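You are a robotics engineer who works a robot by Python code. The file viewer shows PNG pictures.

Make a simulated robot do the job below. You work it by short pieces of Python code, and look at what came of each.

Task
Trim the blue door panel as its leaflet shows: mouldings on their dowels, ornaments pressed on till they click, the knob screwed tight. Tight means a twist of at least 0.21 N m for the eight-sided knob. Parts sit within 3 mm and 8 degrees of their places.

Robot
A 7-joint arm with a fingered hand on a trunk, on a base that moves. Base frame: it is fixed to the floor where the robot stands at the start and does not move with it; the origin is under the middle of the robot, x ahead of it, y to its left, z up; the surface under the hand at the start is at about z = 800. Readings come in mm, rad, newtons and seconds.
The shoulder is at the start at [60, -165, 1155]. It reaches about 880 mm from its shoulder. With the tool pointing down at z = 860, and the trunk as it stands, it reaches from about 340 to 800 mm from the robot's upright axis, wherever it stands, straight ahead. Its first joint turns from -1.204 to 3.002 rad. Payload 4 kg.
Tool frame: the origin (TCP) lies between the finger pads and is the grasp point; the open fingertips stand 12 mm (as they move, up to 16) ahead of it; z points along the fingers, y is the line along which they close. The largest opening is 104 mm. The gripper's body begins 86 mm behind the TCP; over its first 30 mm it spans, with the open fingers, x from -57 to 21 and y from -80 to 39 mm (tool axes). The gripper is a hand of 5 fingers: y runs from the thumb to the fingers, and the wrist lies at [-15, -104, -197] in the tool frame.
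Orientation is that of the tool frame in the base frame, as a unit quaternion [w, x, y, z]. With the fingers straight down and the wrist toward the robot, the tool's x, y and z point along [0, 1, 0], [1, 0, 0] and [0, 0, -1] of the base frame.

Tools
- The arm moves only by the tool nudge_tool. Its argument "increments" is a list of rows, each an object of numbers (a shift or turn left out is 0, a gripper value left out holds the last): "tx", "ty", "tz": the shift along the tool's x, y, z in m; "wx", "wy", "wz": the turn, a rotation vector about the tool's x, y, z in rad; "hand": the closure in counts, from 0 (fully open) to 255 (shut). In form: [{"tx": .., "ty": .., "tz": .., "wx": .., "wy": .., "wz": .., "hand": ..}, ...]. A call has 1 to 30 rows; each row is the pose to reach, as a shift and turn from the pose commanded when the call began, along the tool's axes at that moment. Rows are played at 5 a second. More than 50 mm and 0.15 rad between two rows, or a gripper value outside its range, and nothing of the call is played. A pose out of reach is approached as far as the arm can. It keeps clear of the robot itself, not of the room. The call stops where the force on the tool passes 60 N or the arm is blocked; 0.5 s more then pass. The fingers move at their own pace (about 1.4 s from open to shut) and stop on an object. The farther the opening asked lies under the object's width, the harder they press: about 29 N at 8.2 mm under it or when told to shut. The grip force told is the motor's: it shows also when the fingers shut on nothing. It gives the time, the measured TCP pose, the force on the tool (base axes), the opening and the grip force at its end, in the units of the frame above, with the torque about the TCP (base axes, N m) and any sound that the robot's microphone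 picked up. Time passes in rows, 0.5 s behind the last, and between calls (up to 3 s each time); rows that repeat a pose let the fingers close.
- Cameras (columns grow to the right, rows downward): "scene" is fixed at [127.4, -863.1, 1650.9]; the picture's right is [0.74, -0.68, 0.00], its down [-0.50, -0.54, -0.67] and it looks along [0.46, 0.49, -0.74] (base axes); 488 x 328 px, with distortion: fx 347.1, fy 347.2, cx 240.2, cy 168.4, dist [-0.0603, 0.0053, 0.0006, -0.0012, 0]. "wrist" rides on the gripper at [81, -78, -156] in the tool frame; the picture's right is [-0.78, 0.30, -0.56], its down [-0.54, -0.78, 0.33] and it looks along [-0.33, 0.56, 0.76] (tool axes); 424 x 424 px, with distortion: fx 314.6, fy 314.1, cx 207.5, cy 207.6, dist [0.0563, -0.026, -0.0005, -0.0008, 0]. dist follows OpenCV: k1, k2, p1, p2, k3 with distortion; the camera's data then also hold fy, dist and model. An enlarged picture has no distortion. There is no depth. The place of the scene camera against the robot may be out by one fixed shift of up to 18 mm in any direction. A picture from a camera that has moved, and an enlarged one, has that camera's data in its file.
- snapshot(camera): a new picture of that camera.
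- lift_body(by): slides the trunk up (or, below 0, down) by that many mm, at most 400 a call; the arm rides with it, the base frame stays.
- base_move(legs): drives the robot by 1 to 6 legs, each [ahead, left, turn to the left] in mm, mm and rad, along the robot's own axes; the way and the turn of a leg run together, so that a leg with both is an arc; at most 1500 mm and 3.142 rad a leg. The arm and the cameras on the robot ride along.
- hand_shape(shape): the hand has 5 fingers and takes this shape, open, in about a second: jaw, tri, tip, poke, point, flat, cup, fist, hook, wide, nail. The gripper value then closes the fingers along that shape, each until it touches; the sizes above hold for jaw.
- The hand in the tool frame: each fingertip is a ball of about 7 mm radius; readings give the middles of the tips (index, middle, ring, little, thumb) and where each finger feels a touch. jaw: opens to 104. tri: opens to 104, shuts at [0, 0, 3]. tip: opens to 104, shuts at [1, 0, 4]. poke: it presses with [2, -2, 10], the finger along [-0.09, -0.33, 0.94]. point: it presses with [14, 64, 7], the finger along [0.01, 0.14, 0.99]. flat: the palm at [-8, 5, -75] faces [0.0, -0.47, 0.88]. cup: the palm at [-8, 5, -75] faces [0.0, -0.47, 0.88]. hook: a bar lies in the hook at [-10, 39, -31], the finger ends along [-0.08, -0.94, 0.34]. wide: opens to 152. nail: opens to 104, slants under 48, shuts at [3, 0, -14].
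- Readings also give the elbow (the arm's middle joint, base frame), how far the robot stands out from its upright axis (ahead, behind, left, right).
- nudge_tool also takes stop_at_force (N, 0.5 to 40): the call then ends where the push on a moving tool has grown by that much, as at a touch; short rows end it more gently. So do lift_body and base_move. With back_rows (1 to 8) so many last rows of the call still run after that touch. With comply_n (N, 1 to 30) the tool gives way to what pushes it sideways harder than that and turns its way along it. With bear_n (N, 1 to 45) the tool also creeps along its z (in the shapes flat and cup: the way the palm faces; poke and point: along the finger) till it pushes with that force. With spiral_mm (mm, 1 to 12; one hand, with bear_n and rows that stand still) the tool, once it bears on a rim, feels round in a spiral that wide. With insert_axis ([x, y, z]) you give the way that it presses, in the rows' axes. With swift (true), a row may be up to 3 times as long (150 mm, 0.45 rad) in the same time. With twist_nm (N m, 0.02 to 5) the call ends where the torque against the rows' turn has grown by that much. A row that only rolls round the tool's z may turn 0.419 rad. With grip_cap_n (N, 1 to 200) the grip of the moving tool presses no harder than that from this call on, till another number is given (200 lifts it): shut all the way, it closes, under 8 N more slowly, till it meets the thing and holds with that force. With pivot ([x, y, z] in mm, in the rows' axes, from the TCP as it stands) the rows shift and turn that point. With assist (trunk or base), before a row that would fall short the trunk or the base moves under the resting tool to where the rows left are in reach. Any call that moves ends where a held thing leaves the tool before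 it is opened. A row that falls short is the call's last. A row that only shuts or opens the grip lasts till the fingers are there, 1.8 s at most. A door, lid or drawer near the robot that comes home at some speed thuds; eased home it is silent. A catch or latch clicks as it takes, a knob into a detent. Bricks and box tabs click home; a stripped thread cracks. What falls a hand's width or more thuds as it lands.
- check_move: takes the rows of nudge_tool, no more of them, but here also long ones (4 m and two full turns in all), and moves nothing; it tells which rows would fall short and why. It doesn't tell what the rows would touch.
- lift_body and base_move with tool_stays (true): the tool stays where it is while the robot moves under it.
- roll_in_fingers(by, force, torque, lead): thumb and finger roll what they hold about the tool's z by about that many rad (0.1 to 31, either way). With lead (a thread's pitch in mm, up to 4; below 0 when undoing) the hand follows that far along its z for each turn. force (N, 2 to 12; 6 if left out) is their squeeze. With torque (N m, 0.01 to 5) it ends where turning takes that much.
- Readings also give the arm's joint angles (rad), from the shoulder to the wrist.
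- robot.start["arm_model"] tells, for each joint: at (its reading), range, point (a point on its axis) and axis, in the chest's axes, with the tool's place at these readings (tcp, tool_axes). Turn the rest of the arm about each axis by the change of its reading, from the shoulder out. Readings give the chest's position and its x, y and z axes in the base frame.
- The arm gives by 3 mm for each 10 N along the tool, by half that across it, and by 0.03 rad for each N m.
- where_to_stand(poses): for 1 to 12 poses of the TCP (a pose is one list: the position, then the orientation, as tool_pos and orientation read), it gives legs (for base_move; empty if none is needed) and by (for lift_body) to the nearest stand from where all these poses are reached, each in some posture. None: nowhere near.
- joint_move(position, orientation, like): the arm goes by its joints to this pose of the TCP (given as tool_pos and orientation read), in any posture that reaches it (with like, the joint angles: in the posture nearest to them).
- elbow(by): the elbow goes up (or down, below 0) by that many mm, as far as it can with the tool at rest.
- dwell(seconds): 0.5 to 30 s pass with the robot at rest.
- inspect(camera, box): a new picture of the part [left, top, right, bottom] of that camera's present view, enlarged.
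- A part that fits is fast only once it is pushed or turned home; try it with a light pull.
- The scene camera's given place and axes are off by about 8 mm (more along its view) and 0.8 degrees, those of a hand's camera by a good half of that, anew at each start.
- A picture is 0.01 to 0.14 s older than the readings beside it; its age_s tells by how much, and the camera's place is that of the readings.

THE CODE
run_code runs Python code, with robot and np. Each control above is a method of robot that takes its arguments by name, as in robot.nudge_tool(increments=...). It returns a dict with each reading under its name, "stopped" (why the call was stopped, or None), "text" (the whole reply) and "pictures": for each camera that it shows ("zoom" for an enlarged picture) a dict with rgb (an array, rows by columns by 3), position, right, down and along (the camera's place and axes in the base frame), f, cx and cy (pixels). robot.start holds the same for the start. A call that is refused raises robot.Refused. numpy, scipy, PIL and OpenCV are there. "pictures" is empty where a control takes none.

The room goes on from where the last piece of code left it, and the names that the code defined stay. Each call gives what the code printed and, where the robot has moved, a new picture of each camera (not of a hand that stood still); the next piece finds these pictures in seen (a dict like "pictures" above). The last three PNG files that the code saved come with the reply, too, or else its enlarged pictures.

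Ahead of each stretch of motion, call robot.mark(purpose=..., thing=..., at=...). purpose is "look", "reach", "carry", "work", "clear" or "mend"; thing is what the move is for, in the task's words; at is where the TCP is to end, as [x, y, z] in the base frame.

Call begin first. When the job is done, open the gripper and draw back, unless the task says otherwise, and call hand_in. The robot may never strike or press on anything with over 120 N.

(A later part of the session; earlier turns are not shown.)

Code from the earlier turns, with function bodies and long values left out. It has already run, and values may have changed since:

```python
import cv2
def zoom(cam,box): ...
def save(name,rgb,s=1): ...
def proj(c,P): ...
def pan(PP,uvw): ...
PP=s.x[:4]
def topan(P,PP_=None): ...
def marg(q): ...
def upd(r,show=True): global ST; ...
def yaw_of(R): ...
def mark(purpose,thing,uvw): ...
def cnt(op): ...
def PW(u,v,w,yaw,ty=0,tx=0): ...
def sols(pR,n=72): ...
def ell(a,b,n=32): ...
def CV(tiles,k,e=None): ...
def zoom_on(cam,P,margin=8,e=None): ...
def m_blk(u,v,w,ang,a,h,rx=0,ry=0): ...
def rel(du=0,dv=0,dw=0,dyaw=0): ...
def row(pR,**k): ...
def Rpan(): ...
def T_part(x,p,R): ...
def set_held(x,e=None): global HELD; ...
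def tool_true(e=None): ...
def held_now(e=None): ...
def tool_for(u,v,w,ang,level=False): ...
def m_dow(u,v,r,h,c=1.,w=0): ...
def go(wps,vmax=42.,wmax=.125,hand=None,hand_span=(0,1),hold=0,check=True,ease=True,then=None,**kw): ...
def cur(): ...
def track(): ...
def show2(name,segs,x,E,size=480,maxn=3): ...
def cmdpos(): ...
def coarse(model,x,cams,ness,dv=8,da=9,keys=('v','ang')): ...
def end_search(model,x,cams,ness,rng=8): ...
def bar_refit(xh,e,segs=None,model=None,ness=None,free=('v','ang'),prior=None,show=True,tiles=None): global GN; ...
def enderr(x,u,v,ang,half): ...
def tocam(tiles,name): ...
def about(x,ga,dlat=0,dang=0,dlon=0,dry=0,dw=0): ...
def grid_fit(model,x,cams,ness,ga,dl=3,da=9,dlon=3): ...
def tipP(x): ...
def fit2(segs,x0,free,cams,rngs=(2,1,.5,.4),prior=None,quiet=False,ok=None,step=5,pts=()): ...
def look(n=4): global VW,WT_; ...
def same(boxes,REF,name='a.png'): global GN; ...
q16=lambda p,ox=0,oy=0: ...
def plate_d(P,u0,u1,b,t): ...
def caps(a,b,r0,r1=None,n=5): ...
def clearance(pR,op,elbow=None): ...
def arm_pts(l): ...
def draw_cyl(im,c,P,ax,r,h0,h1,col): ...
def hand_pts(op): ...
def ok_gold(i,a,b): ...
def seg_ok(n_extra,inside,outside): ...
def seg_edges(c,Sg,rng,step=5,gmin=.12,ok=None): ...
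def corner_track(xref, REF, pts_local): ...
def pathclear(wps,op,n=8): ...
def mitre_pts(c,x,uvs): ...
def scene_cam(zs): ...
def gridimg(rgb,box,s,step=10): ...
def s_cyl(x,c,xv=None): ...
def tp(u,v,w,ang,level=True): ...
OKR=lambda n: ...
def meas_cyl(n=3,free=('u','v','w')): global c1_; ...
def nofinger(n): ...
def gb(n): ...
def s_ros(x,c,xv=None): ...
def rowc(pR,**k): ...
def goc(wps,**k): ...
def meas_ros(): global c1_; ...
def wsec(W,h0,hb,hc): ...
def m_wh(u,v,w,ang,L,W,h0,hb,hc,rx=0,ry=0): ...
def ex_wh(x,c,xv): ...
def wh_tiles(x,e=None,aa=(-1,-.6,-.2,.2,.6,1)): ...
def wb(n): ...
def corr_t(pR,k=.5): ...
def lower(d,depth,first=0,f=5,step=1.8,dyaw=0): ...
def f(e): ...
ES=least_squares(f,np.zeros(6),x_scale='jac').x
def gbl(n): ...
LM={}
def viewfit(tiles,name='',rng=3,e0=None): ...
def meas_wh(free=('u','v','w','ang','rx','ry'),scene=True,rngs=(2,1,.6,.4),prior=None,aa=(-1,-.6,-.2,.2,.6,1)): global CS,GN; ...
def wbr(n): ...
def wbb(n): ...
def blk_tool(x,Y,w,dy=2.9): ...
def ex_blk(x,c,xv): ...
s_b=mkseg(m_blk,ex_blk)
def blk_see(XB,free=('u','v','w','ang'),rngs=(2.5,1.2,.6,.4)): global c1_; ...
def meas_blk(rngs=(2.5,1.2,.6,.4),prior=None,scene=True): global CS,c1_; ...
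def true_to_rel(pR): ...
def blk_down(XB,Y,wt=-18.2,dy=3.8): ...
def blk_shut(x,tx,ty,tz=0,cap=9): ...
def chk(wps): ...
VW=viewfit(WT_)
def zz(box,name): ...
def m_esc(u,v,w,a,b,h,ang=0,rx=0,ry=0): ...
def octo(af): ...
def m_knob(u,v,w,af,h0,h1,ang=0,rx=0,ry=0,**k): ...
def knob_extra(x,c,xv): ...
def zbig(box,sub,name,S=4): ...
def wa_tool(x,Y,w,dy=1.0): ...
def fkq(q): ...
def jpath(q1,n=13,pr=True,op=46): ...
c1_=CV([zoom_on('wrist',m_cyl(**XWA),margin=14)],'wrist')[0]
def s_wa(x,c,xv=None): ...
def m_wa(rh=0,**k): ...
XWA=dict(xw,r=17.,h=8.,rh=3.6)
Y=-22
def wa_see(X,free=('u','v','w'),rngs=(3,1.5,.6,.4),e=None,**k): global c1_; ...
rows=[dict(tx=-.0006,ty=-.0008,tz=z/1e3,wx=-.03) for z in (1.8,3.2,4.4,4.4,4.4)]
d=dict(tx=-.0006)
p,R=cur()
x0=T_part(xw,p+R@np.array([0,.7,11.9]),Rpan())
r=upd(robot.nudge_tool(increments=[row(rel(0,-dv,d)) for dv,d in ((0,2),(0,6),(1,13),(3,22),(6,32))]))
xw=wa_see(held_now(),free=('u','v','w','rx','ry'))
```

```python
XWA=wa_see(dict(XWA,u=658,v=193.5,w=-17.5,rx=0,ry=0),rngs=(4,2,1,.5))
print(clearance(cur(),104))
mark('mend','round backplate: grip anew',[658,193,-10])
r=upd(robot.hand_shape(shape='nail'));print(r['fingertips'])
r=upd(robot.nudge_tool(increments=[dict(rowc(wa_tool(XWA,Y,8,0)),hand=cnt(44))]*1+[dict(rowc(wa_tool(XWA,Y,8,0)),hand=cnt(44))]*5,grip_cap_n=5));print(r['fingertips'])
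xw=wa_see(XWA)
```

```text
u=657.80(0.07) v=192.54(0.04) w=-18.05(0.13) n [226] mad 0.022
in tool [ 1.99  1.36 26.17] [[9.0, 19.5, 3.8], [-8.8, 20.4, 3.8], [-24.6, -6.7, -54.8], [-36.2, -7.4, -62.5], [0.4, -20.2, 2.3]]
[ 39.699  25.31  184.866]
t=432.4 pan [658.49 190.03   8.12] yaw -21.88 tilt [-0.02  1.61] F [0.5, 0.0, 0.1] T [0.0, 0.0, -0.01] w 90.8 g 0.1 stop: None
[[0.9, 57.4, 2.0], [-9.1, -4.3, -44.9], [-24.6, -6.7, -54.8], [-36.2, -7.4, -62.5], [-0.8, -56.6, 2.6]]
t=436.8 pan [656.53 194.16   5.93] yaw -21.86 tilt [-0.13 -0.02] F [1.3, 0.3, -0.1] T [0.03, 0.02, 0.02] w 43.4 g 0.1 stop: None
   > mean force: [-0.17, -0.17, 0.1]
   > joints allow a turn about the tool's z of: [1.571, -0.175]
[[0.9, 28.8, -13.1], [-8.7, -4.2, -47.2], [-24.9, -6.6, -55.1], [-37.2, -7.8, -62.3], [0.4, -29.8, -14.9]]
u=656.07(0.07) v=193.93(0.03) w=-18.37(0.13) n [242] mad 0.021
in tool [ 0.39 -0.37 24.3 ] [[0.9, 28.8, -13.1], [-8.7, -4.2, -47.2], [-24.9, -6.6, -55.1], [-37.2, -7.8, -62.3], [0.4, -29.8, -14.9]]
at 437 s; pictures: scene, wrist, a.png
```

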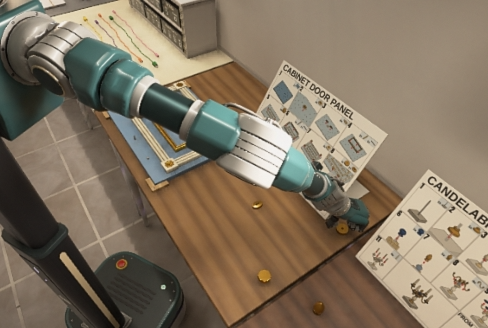

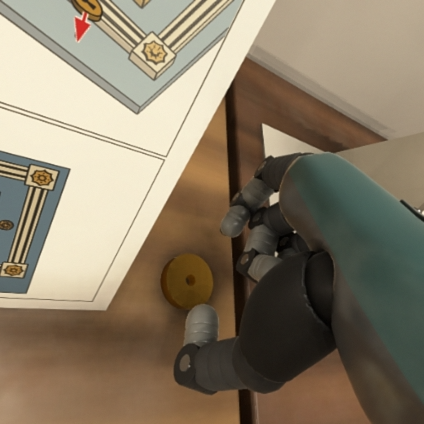

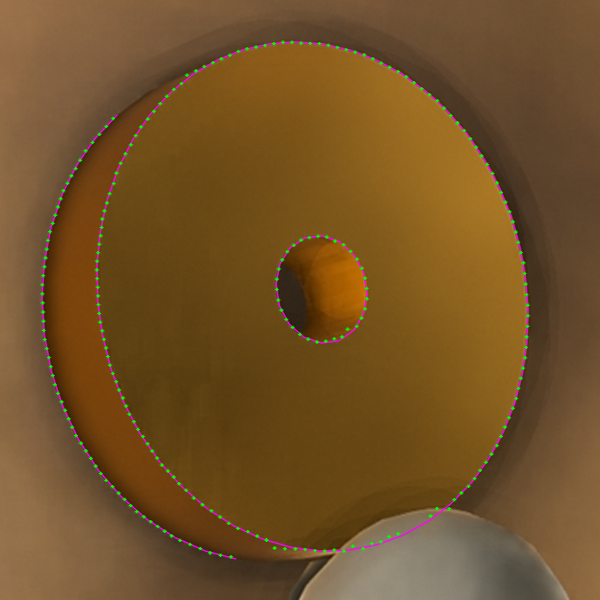

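```python
rows=[dict(tx=-.0005,tz=z/1e3) for z in (5,11,17,22,25,26.5,26.5)]
print(robot.check_move(increments=rows)['text'].split('\n')[0],clearance(rel(0,0,-32),44))
r=upd(robot.nudge_tool(increments=rows,stop_at_force=2))
xw=wa_see(xw);print(topan(cur()[0])-topan(cmdpos()))
```

```text
every row is in reach [ 27.981  18.26  191.443]
t=438.4 pan [658.7  194.02 -20.21] yaw -21.89 tilt [-0.18 -0.03] F [-0.2, 0.0, -0.6] T [0.03, 0.01, -0.03] w 43.4 g 0.0 stop: None
   > joints allow a turn about the tool's z of: [1.396, -0.175]
u=656.81(0.07) v=192.74(0.03) w=-17.30(0.11) n [245] mad 0.018
in tool [ 1.27 -1.89 -2.91] [[0.9, 28.8, -13.1], [-8.7, -4.2, -47.2], [-24.8, -7.4, -55.0], [-37.2, -7.8, -62.3], [0.4, -29.8, -14.9]]
[ 0.134  1.008 -0.995]
at 438 s; pictures: scene, wrist, a.png
```

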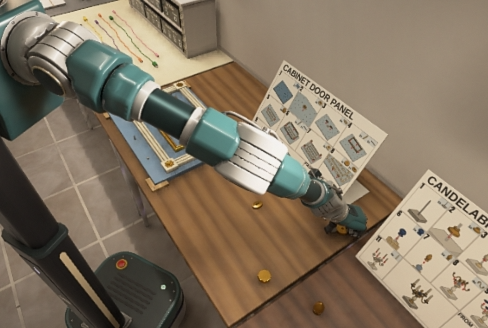

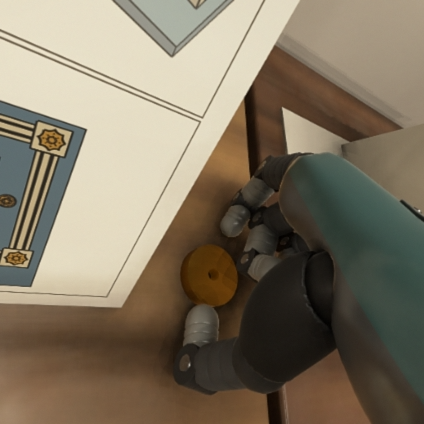

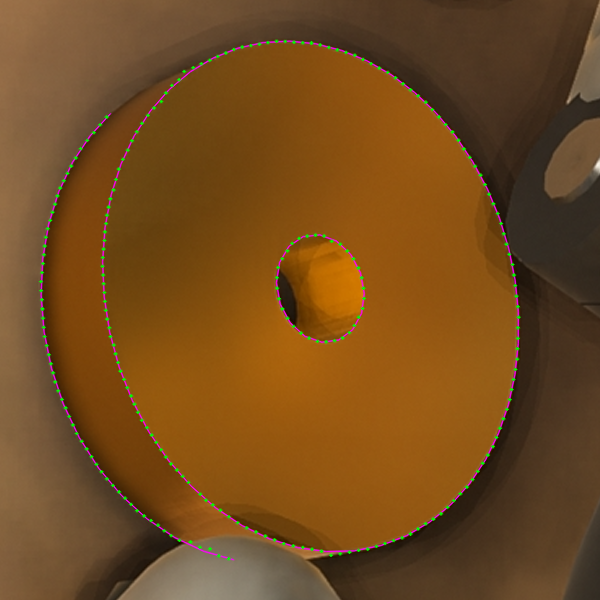

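```python
d=dict(tx=.0002,ty=-.001,tz=.0015)
r=upd(robot.nudge_tool(increments=[dict(d)]*5,bear_n=3))
r=upd(robot.nudge_tool(increments=[dict(hand=255.),dict(hand=255.)],bear_n=3,grip_cap_n=5))
xw=wa_see(xw,free=('u','v','w','rx','ry'));print(topan(cur()[0])-topan(cmdpos()))
```

```text
t=439.6 pan [658.72 193.91 -24.77] yaw -21.99 tilt [-0.19  0.14] F [-0.3, -1.1, 3.0] T [0.0, -0.09, -0.02] w 43.9 g 0.2 stop: None
   > mean force: [-0.36, -0.15, 1.44]
   > touch: [[5.2, 25.7, -6.0], -, -, -, [-1.8, -24.3, -6.9]]
   > joints allow a turn about the tool's z of: [1.396, -0.175]
t=440.6 pan [658.59 193.52 -25.26] yaw -21.95 tilt [-0.22  0.05] F [-0.5, -0.3, 3.0] T [-0.02, -0.04, -0.02] w 30.8 g 5.0 stop: None
   > mean force: [0.95, -0.51, 2.23]
   > touch: [[5.2, 15.1, -7.9], -, -, -, [3.5, -18.7, -15.6]]
   > joints allow a turn about the tool's z of: [1.396, -0.175]
u=656.84(0.12) v=191.94(0.05) w=-17.48(0.16) rx=-0.03(0.20) ry=-0.02(0.17) n [219] mad 0.019
in tool [ 1.   -2.12 -7.78] [[1.7, 19.1, -13.8], [-8.7, -4.2, -47.2], [-24.8, -7.4, -55.0], [-37.2, -7.8, -62.3], [1.5, -26.3, -14.9]]
[-0.073  1.25  -0.091]
at 441 s; pictures: scene, wrist, a.png
```

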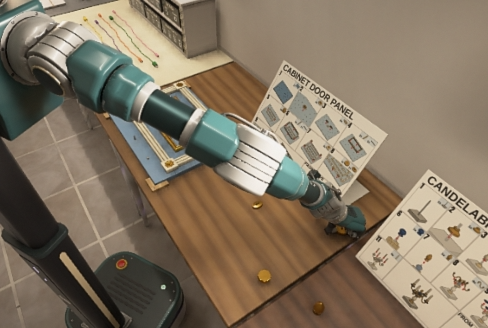

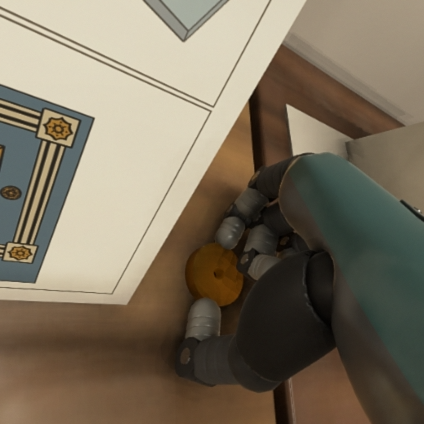

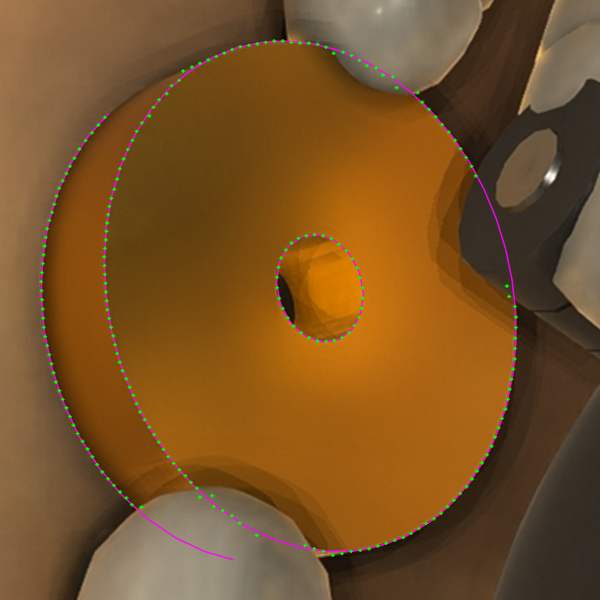

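```python
set_held(xw)
mark('carry','round backplate',[0,-158.4,0])
r=upd(robot.nudge_tool(increments=[row(rel(0,0,d)) for d in (3,9,17,25,33,33)],grip_cap_n=6))
xw=wa_see(held_now(),free=('u','v','w','rx','ry'));set_held(xw)
print(r['joint angles'])
```

```text
in hand [ 1.   -2.12 -7.78] [   0.01    0.2  -158.05]
t=442.3 pan [656.98 193.5    7.37] yaw -21.88 tilt [-0.33  0.03] F [-0.6, 1.2, -0.3] T [-0.03, 0.03, -0.04] w 26.2 g 5.2 stop: None
   > touch: [[0.9, 15.4, -12.4], -, -, -, [2.7, -17.3, -14.3]]
   > joints allow a turn about the tool's z of: [1.571, -0.175]
u=655.83(0.13) v=194.21(0.05) w=14.65(0.17) rx=-0.44(0.21) ry=0.28(0.16) n [210] mad 0.021
in tool [ 1.29  0.24 -7.29] [[1.9, 19.9, -13.6], [-9.3, -1.7, -58.7], [-25.4, -5.2, -64.6], [-37.2, -6.2, -70.9], [2.1, -22.0, -16.0]]
in hand [ 1.29  0.24 -7.29] [  -0.34    0.59 -158.05]
[0.178, 1.377, -1.056, 1.108, 0.634, -0.279, 1.529]
at 442 s; pictures: scene, wrist, a.png
```

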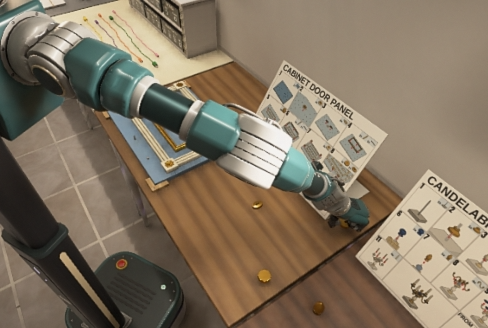

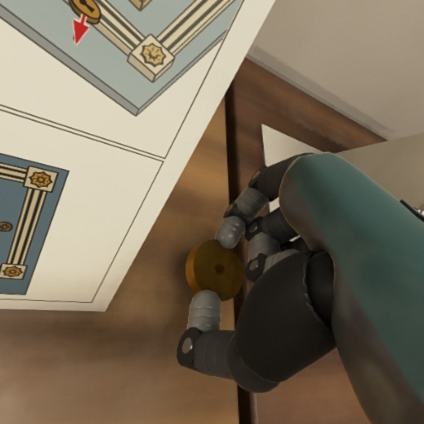

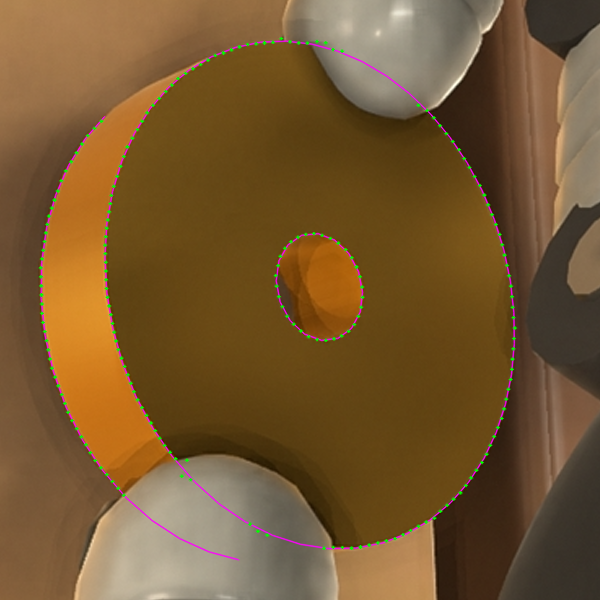

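```python
def tpy(u,v,w,yaw):
    # tool pose with this yaw that puts the held part level at u,v,w
    a=yaw+held_now()['ang']-yaw_of(cur()[1]);return tool_for(u,v,w,a,False)
T_=tpy(0.1,-158.4,27,90);print(topan(T_[0]),yaw_of(T_[1]))
W_=[PW(655,120,35,-15),PW(560,10,55,8),PW(300,-110,60,55),PW(70,-158,42,84),T_]
go(W_,check='only');pathclear(W_,30)
chk(W_+[tpy(0.1,-158.4,0,90),PW(0,-158,50,90),PW(230,-60,60,88),PW(455,39,20,87),PW(455,39,-26,87),PW(455,39,30,87),PW(280,-70,50,45),PW(110,-158,30,0),PW(110,-158,-8,0)])
for q,e in sols(cur(),36):
    if q[5]<0 and q[1]<1.45 and q[0]<.8: print(q.round(2),e.round(),marg(q).min().round(2))
```

```text
[   0.267 -157.051   19.721] 89.99940089665262
22 every row is in reach
[array([ 34.,  23., 195.]), array([ 60.,  62., 266.]), array([140., 213., 372.]), array([260., 484., 488.]), array([321., 639., 534.])]
would fall short: row 13 (row 13: the arm would meet the robot's body; short by 42.0 mm and 0.175 rad; another posture of the arm reaches the last pose; with assist the robot looks for a place from which the rows are in reach)
[-0.29  1.13 -0.13  1.09  0.76 -0.47  0.89] [ 625. -177.  381.] 0.86
[-0.3   1.05  0.03  1.09  0.74 -0.54  0.75] [ 618. -190.  359.] 0.85
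[-0.29  0.96  0.17  1.09  0.7  -0.6   0.62] [ 607. -200.  336.] 0.87
[-0.25  0.87  0.29  1.09  0.65 -0.66  0.5 ] [ 593. -208.  315.] 0.9
[-0.21  0.79  0.41  1.09  0.6  -0.71  0.38] [ 576. -212.  294.] 0.94
[-0.15  0.71  0.52  1.09  0.54 -0.76  0.26] [ 556. -212.  276.] 1.0
[-0.09  0.64  0.64  1.09  0.47 -0.81  0.15] [ 535. -210.  260.] 1.04
[-0.02  0.57  0.75  1.09  0.4  -0.85  0.03] [ 512. -203.  248.] 0.97
[ 0.05  0.51  0.86  1.09  0.33 -0.88 -0.08] [ 489. -194.  238.] 0.91
[ 0.13  0.46  0.98  1.09  0.25 -0.91 -0.2 ] [ 465. -182.  233.] 0.86
[ 0.21  0.41  1.09  1.09  0.17 -0.93 -0.31] [ 443. -167.  231.] 0.81
[ 0.3   0.38  1.21  1.09  0.09 -0.94 -0.43] [ 422. -150.  233.] 0.78
[ 0.39  0.35  1.33  1.09  0.01 -0.94 -0.54] [ 404. -132.  239.] 0.75
[ 0.48  0.34  1.45  1.09 -0.07 -0.94 -0.66] [ 388. -113.  249.] 0.74
[ 0.57  0.33  1.57  1.09 -0.15 -0.93 -0.77] [375. -93. 262.] 0.73
[ 0.67  0.33  1.69  1.09 -0.22 -0.91 -0.89] [366. -74. 278.] 0.74
[ 0.76  0.35  1.81  1.09 -0.3  -0.89 -1.  ] [361. -55. 296.] 0.75
[ 0.58  1.38 -1.58  1.09  0.53 -0.23  1.76] [ 612. -105.  457.] 0.98
[ 0.15  1.36 -1.01  1.09  0.68 -0.28  1.46] [ 621. -125.  441.] 1.06
[-0.11  1.3  -0.6   1.09  0.75 -0.35  1.23] [ 627. -144.  423.] 1.04
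[-0.24  1.22 -0.33  1.09  0.77 -0.41  1.05] [ 628. -161.  403.] 0.91
at 442 s; pictures: scene, wrist
```

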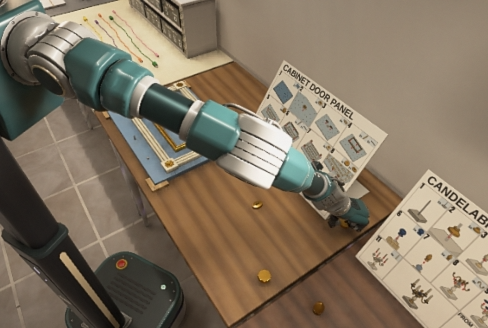

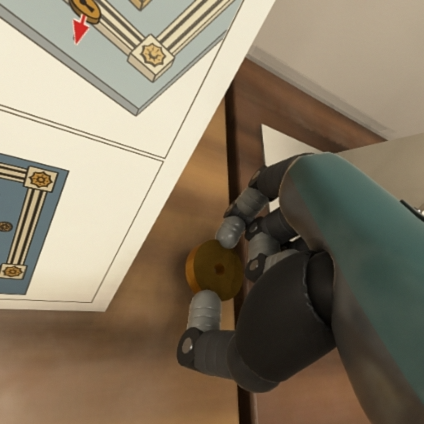

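```python
r=go(W_,vmax=34,wmax=.11,hold=2)
print(r['joint angles'],topan(np.array(r['elbow'])).round())
def meas_wa(n=4,rngs=(2,1,.5,.3),scene=True):
    global c1_,CS
    xh=look(n);c1_=CV([zoom_on('wrist',m_wa(**xh),margin=10,e=VW['e'])],'wrist',VW['e'])[0]
    CS=CV([zoom_on('scene',m_wa(**xh),margin=10)],'scene',ES)
    x,E=fit2(s_wa,xh,['u','v','w','rx','ry'],[c1_]+(CS if scene else []),rngs=rngs,prior=dict(w=.7,rx=3,ry=3));show2('a.png',s_wa,x,E,size=640,maxn=2);track();return x
xw=meas_wa()
```

```text
t=448.5 pan [   1.45 -157.09   17.31] yaw 89.86 tilt [-0.39  0.66] F [0.8, 0.5, 0.1] T [-0.04, -0.02, -0.01] w 26.7 g 5.6 stop: None
   > mean force: [0.11, 0.01, -0.41]
   > touch: [[1.0, 15.9, -13.6], -, -, -, [1.8, -16.7, -13.0]]
   > joints allow a turn about the tool's z of: [2.094, -3.665]
[0.473, 0.567, -1.319, 1.876, 0.438, -0.82, 0.248] [ 420. -100.  263.]
view: lines 0 mad 0.000 dowels 0 mad 0.000 marks ['gn', 'wn'] mad 0.086 e [-1.1 -0.2  0.2  0.5 -0.6  2. ] sd tcp [0.87 0.47 0.52]
{'u': 1.27, 'v': -159.47, 'w': 23.79, 'ang': 111.76, 'rx': 0.2, 'ry': 0.07}
u=1.05(0.08) v=-158.58(0.07) w=23.28(0.11) rx=0.32(0.21) ry=0.58(0.13) n [194, 29] mad 0.026
true-cmd [ 1.19 -0.62 -3.3 ] [-2.8  2.3 -3.4]
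at 449 s; pictures: scene, wrist, a.png
```

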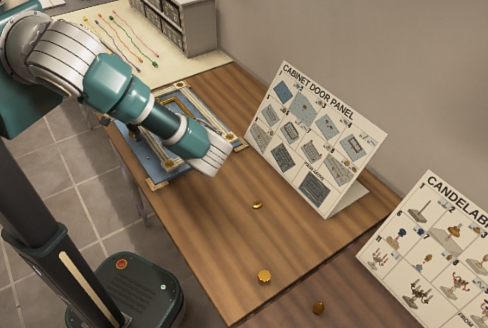

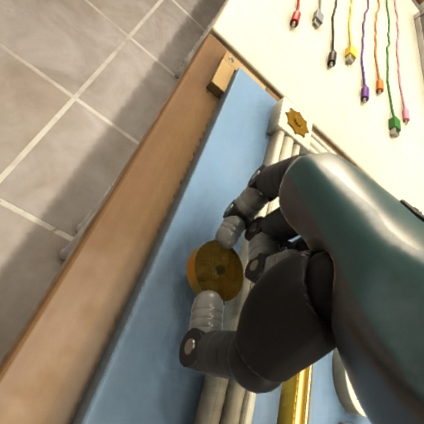

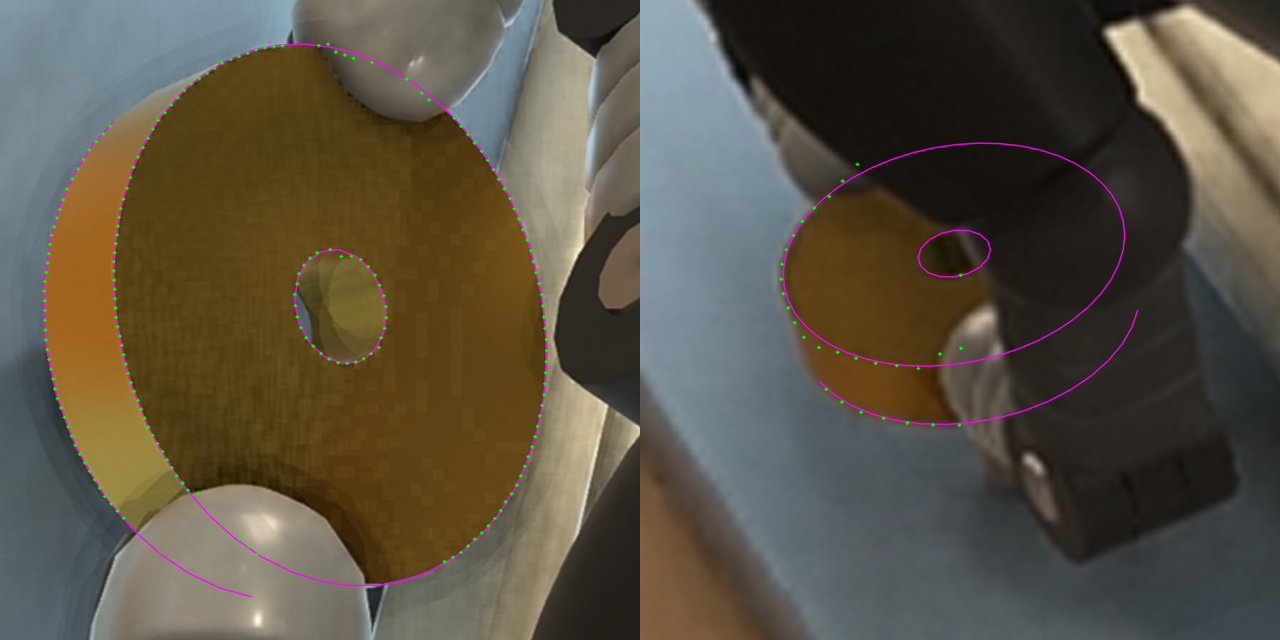

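```python
print({k:(v[2].__name__ if v[2] else None,{a:round(b,1) for a,b in v[1].items()}) for k,v in LM.items()})
LM['bNL']=(s_b,dict(u=-185.3,v=-115.4,w=0.,ang=182.4,a=21.,h=16.1,rx=0,ry=0),None)
LM['bNR']=(s_b,dict(u=185.38,v=-115.4,w=0.,ang=89.5,a=21.,h=16.1,rx=0,ry=0),None)
xw=meas_wa()
c_=CV([zoom_on('wrist',m_blk(**LM['bNL'][1]),margin=10,e=VW['e'])],'wrist',VW['e'])
x_,E=fit2(s_b,LM['bNL'][1],['u','v','ang'],c_,rngs=(2,1,.6));show2('b.png',s_b,x_,E,size=500)
c_=CV([zoom_on('scene',m_dow(0.1,-158.4,3,18.7),margin=10)],'scene',ES)[0]
im=cv2.resize(c_['rgb'],None,fx=3,fy=3,interpolation=cv2.INTER_CUBIC)
for q in proj(c_,m_dow(0.1,-158.4,3,18.7)): cv2.circle(im,(int(q[0]*3+1),int(q[1]*3+1)),1,(255,0,255),-1)
m=(proj(c_,pan(PP,[[0,-158.4,15]]))[0]*3).astype(int);save('c.png',cv2.resize(im[m[1]-150:m[1]+150,m[0]-150:m[0]+150],None,fx=2,fy=2))
```

```text
{'gf': ('gbl', {'u': 0, 'v': 62.1, 'w': 0, 'ang': -0.1, 'Lc': 127.1, 'W': 16.1, 'h0': 10.0, 'hb': 2.9, 'hs': 1.5}), 'gn': ('gbl', {'u': 0, 'v': -62.6, 'w': 0, 'ang': 180.1, 'Lc': 127.1, 'W': 16.1, 'h0': 10.0, 'hb': 2.9, 'hs': 1.5}), 'gr': ('gbl', {'u': 127.5, 'v': 0, 'w': 0, 'ang': -89.8, 'Lc': 61.9, 'W': 16.1, 'h0': 10.0, 'hb': 2.9, 'hs': 1.5}), 'gl': ('gbl', {'u': -127.0, 'v': 0, 'w': 0, 'ang': 90.1, 'Lc': 61.9, 'W': 16.1, 'h0': 10.0, 'hb': 2.9, 'hs': 1.5}), 'wr': ('wb', {'u': 185.9, 'v': -0.2, 'w': 0, 'ang': 90.0, 'L': 187.5, 'rx': 0, 'ry': 0, 'W': 28.4, 'h0': 11.4, 'hb': 2.3, 'hc': 2.9}), 'wf': ('wb', {'u': 0.6, 'v': 115.1, 'w': 0, 'ang': -0.2, 'L': 327.9, 'rx': 0, 'ry': 0, 'W': 28.4, 'h0': 11.4, 'hb': 2.3, 'hc': 2.9}), 'wn': ('wb', {'u': -0.1, 'v': -116.0, 'w': 0, 'ang': -0.1, 'L': 327.8, 'rx': 0, 'ry': 0, 'W': 28.4, 'h0': 11.4, 'hb': 2.3, 'hc': 2.9}), 'wl': ('wb', {'u': -184.9, 'v': -0.4, 'w': 0, 'ang': 89.6, 'L':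 187.5, 'rx': 0, 'ry': 0, 'W': 28.4, 'h0': 11.4, 'hb': 2.3, 'hc': 2.9}), 'bFL': ('wb', {'u': -185.4, 'v': 115.2, 'w': 0, 'ang': 88.2, 'a': 20.8, 'h': 16.1}), 'bFR': ('wb', {'u': 185.4, 'v': 115.2, 'w': 0, 'ang': 0.1, 'a': 20.8, 'h': 16.1}), 'bNL': ('wb', {'u': -185.4, 'v': -115.2, 'w': 0, 'ang': 182.5, 'a': 20.8, 'h': 16.1})}
view: lines 0 mad 0.000 dowels 0 mad 0.000 marks ['bNL', 'gn', 'wn'] mad 0.107 e [-1.1  0.   0.2  0.1 -1.   1.7] sd tcp [0.55 0.34 0.37]
{'u': 1.56, 'v': -159.36, 'w': 23.66, 'ang': 111.76, 'rx': 0.17, 'ry': 0.08}
u=1.44(0.07) v=-158.60(0.06) w=23.34(0.10) rx=0.32(0.21) ry=0.72(0.12) n [190, 31] mad 0.028
true-cmd [ 1.49 -0.51 -3.43] [-2.8  1.7 -3.3]
u=-185.52(0.04) v=-115.31(0.03) ang=181.95(0.13) n [170] mad 0.123
at 449 s; pictures: a.png, b.png, c.png
```

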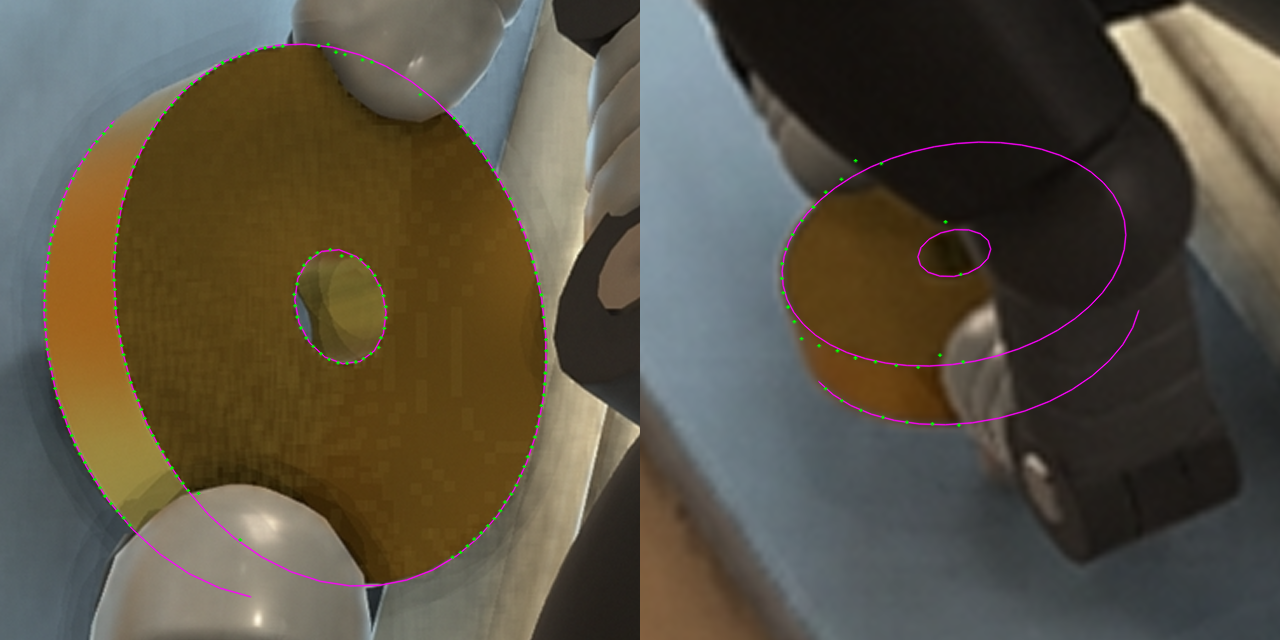

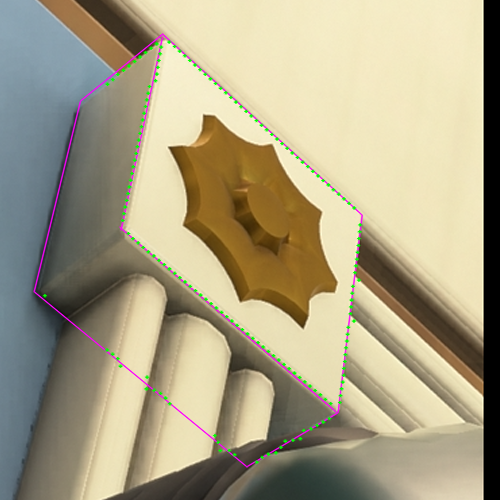

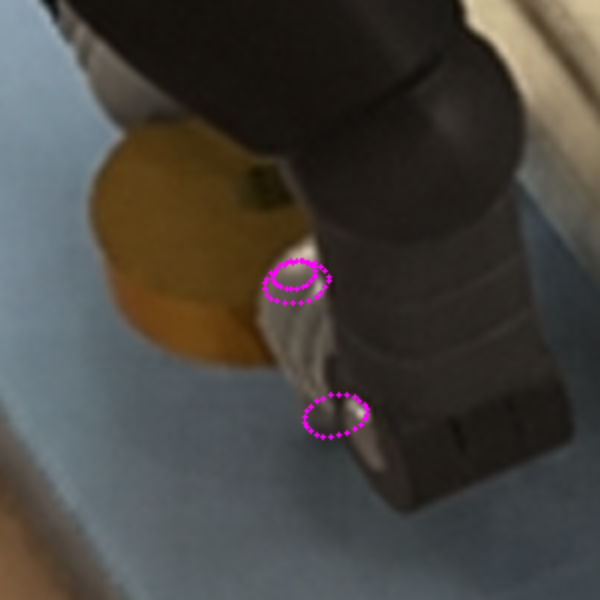

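```python
set_held(xw,VW['e'])
r=upd(robot.nudge_tool(increments=[row(rel(-1.0,.2,d)) for d in (-1.2,-2.6,-2.6,-2.6)],stop_at_force=1.5))
xw=meas_wa()
```

```text
in hand [ 0.53  0.36 -6.96] [  -0.19    1.24 -158.06]
t=449.5 pan [  -0.28 -156.41   16.45] yaw 89.84 tilt [-0.4  0.6] F [0.1, 0.1, -0.4] T [0.04, 0.0, 0.03] w 26.7 g 5.9 stop: None
   > mean force: [-0.04, -0.09, -0.76]
   > touch: [[1.3, 15.3, -12.5], -, -, -, [2.6, -17.5, -12.2]]
   > joints allow a turn about the tool's z of: [2.094, -3.665]
view: lines 0 mad 0.000 dowels 0 mad 0.000 marks ['bNL', 'gn', 'wn'] mad 0.163 e [-0.9  0.2  0.5 -1.3  0.3  2.5] sd tcp [0.55 0.35 0.38]
{'u': -0.21, 'v': -157.35, 'w': 22.44, 'ang': 111.63, 'rx': 0.24, 'ry': 0.69}
u=-0.44(0.07) v=-157.05(0.07) w=21.99(0.11) rx=0.13(0.21) ry=0.38(0.13) n [190, 30] mad 0.029
true-cmd [ 0.9   0.51 -1.53] [-1.3  0.5 -5.7]
at 450 s; pictures: scene, wrist, a.png
```

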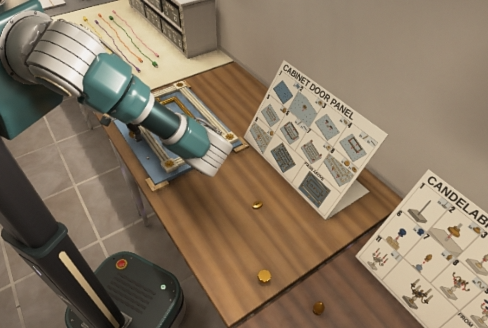

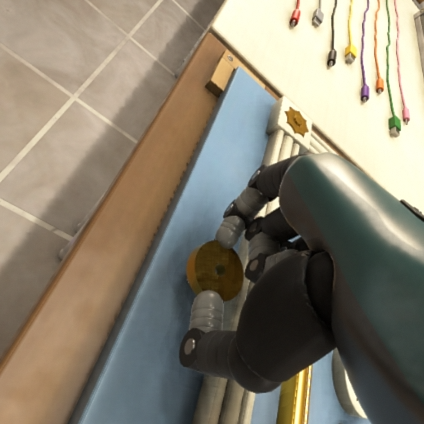

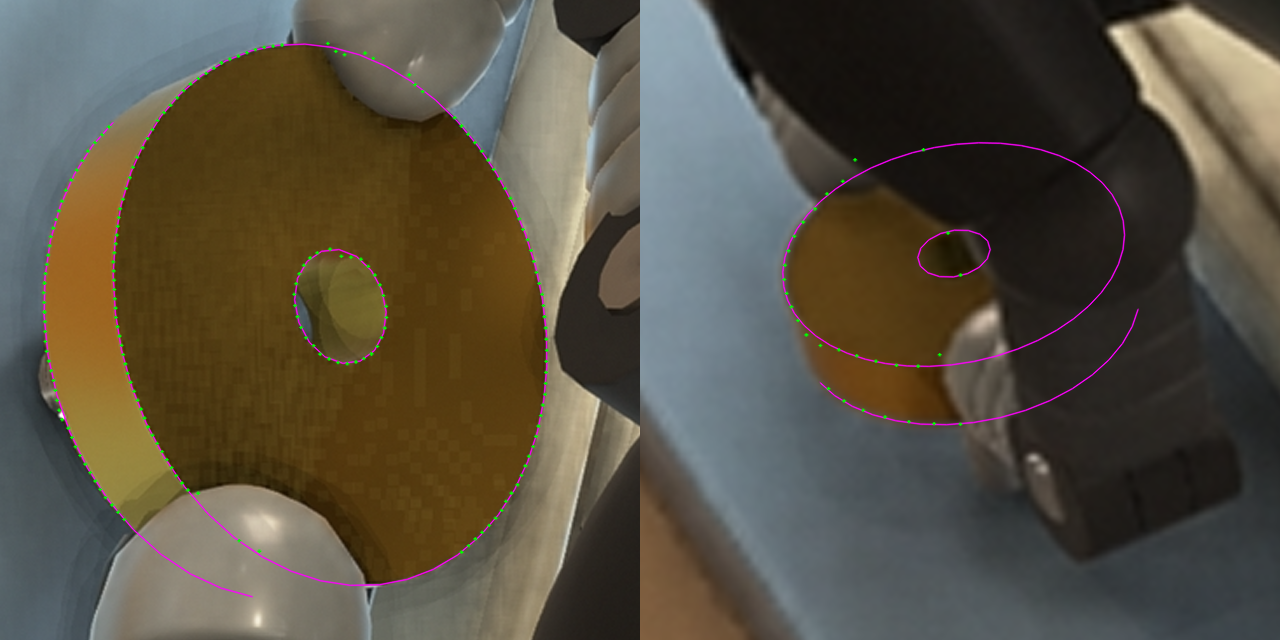

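```python
im=cv2.resize(c1_['rgb'],None,fx=2,fy=2,interpolation=cv2.INTER_CUBIC)
for h in (0,18.7):
    for q in proj(c1_,pan(PP,np.c_[ell(3,3)+[0.1,-158.4],np.full(32,h)])): cv2.circle(im,(int(q[0]*2+.5),int(q[1]*2+.5)),1,(255,0,255),-1)
save('b.png',im)
```

```text
at 450 s; pictures: b.png
```

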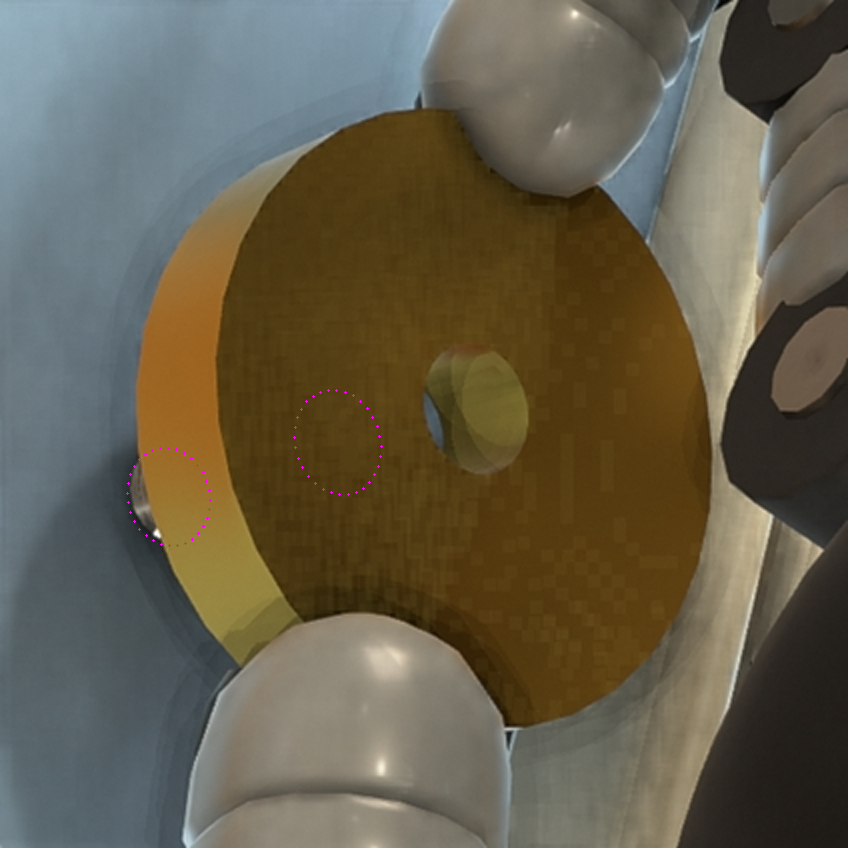

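```python
set_held(xw,VW['e'])
r=upd(robot.nudge_tool(increments=[row(rel(.3,-.9,d)) for d in (-1,-2.5,-4,-5.5,-7.5,-10,-10)],stop_at_force=2))
xw=meas_wa()
```

```text
in hand [ 0.23  0.59 -6.5 ] [  -0.29    0.93 -158.06]
t=451.3 pan [   1.33 -157.96    6.96] yaw 89.89 tilt [-0.36  0.58] F [0.1, 0.0, -0.7] T [0.0, 0.01, 0.02] w 26.4 g 6.4 stop: None
   > touch: [[1.9, 13.7, -13.2], -, -, -, [3.2, -17.5, -14.2]]
   > joints allow a turn about the tool's z of: [2.094, -3.665]
view: lines 1 mad 1.079 dowels 0 mad 0.000 marks ['bNL', 'gn', 'wn'] mad 0.168 e [-0.7  0.1 -0.  -0.7  1.3  2.9] sd tcp [0.55 0.34 0.36]
{'u': 1.18, 'v': -158.55, 'w': 13.14, 'ang': 111.67, 'rx': 0.18, 'ry': 0.37}
u=1.44(0.09) v=-159.30(0.08) w=13.34(0.14) rx=0.99(0.29) ry=0.26(0.18) n [162, 21] mad 0.024
true-cmd [ 2.   -0.21 -0.46] [-1.6  1.2 -5. ]
at 451 s; pictures: scene, wrist, a.png
```

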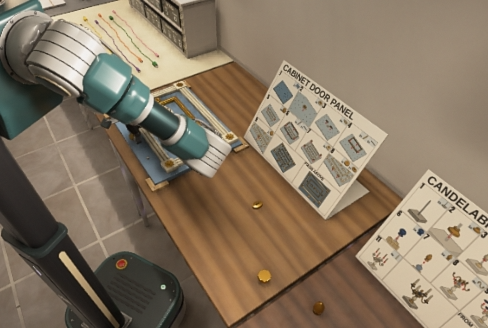

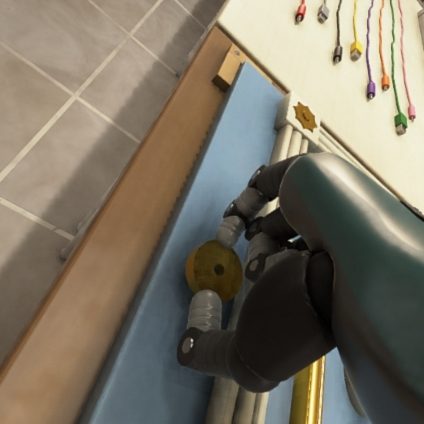

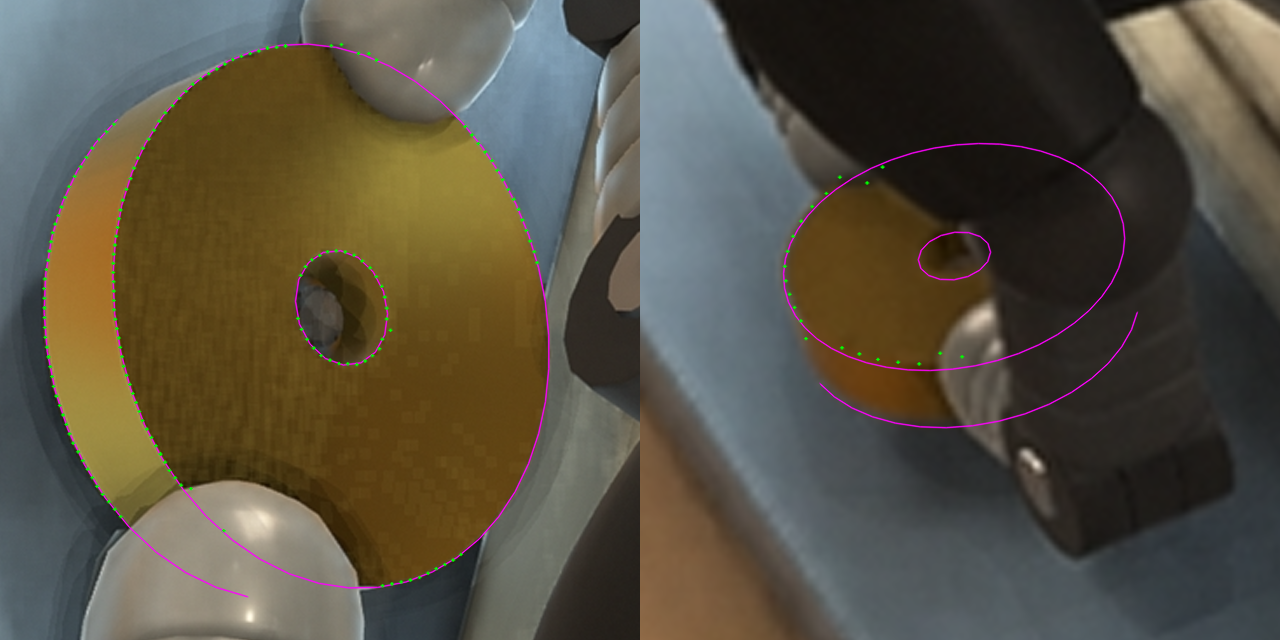

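```python
set_held(xw,VW['e'])
r=upd(robot.nudge_tool(increments=[row(rel(-.6,.3,d)) for d in (-3,-6,-9,-11,-12.5,-14,-15.5,-17)],stop_at_force=5))
xw=meas_wa()
```

```text
in hand [ 0.98  0.33 -6.71] [   0.52    0.81 -158.06]
t=453.7 pan [  -0.03 -156.97   -6.81] yaw 89.87 tilt [-0.37  0.67] F [-0.6, 0.5, 2.0] T [-0.01, -0.01, 0.0] w 26.9 g 6.4 stop: stopped in row 8: the force on the tool changed by as much as was asked; the commanded pose now lies on the row's line, as far along as the tool got
   > touch: [[0.8, 15.3, -12.4], -, -, -, [2.9, -15.8, -14.2]]
   > joints allow a turn about the tool's z of: [1.92, -3.665]
   > stopped in row 8: the force on the tool changed by as much as was asked; the commanded pose now lies on the row's line, as far along as the tool got
view: lines 0 mad 0.000 dowels 0 mad 0.000 marks ['bNL', 'gn', 'wn'] mad 0.212 e [-0.9 -0.1  0.1 -1.4  0.8  2.2] sd tcp [0.57 0.36 0.35]
{'u': 0.02, 'v': -158.55, 'w': -0.66, 'ang': 111.66, 'rx': 1.01, 'ry': 0.23}
u=-0.12(0.08) v=-158.57(0.07) w=0.01(0.12) rx=-0.07(0.22) ry=-0.07(0.14) n [193, 27] mad 0.027
true-cmd [ 1.04  0.02 -0.46] [-1.2  2.2 -4.9]
at 454 s; pictures: scene, wrist, a.png
```

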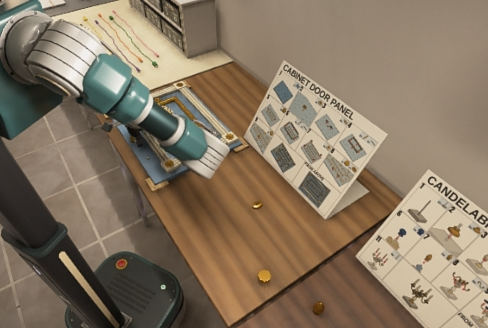

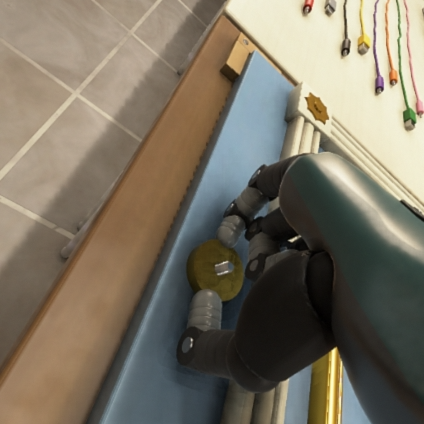

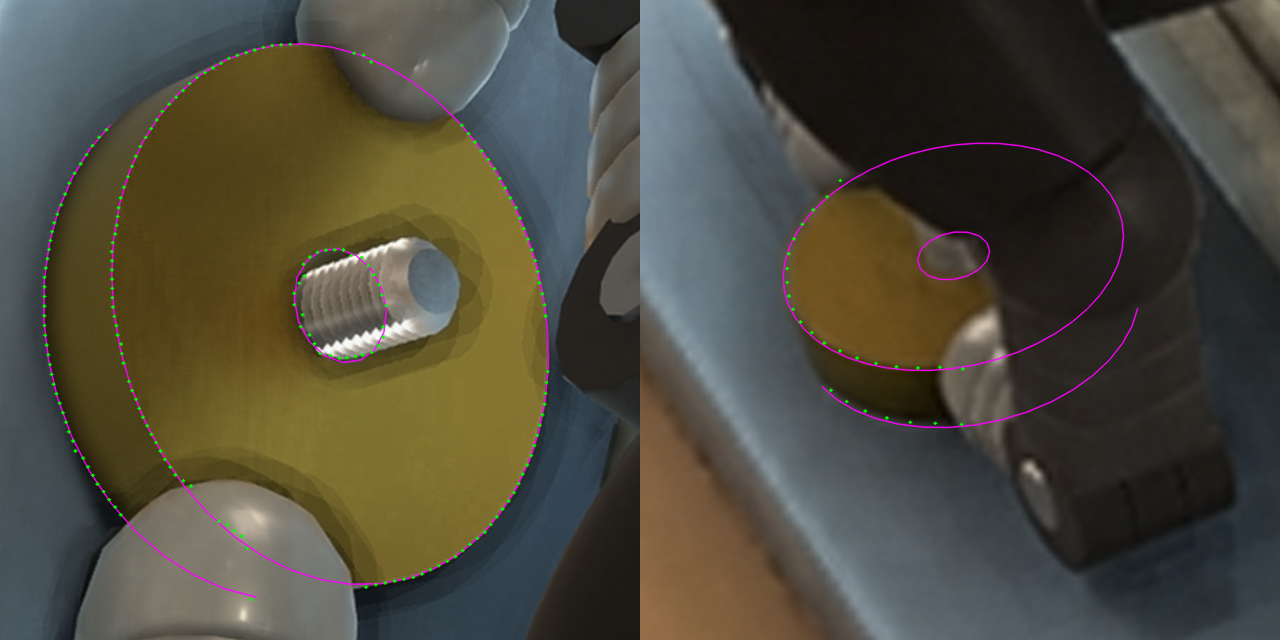

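```python
zt=CV([zoom('wrist',[165,280,265,380])],'wrist',VW['e'])[0];zi=CV([zoom('wrist',[205,160,295,250])],'wrist',VW['e'])[0]
p,R=tool_true(VW['e'])
def toolgrid(c,x0,ys,zs,S=2):
    im=cv2.resize(c['rgb'],None,fx=S,fy=S,interpolation=cv2.INTER_CUBIC)
    for y in ys:
        for z in zs:
            q=proj(c,(p+R@np.array([x0,y,z]))[None])[0]*S+(S-1)/2
            if 0<q[0]<im.shape[1] and 0<q[1]<im.shape[0]:
                cv2.circle(im,(int(q[0]),int(q[1])),2,(255,0,255),-1);cv2.putText(im,'%d,%d'%(y,z),(int(q[0])+3,int(q[1])-3),0,.38,(0,255,0),1,cv2.LINE_AA)
    return im
save('a.png',toolgrid(zt,10,range(-70,-10,10),range(-54,0,10)));save('b.png',toolgrid(zi,9,range(10,70,10),range(-54,0,10)))
cs=CV([zoom_on('scene',p+np.array([[0,-45,-14],[0,0,-14],[0,-45,-50.]])@R.T,margin=8)],'scene',ES)[0]
save('c.png',toolgrid(cs,10,range(-70,-10,10),range(-54,0,10)))
```

```text
at 454 s; pictures: a.png, b.png, c.png
```

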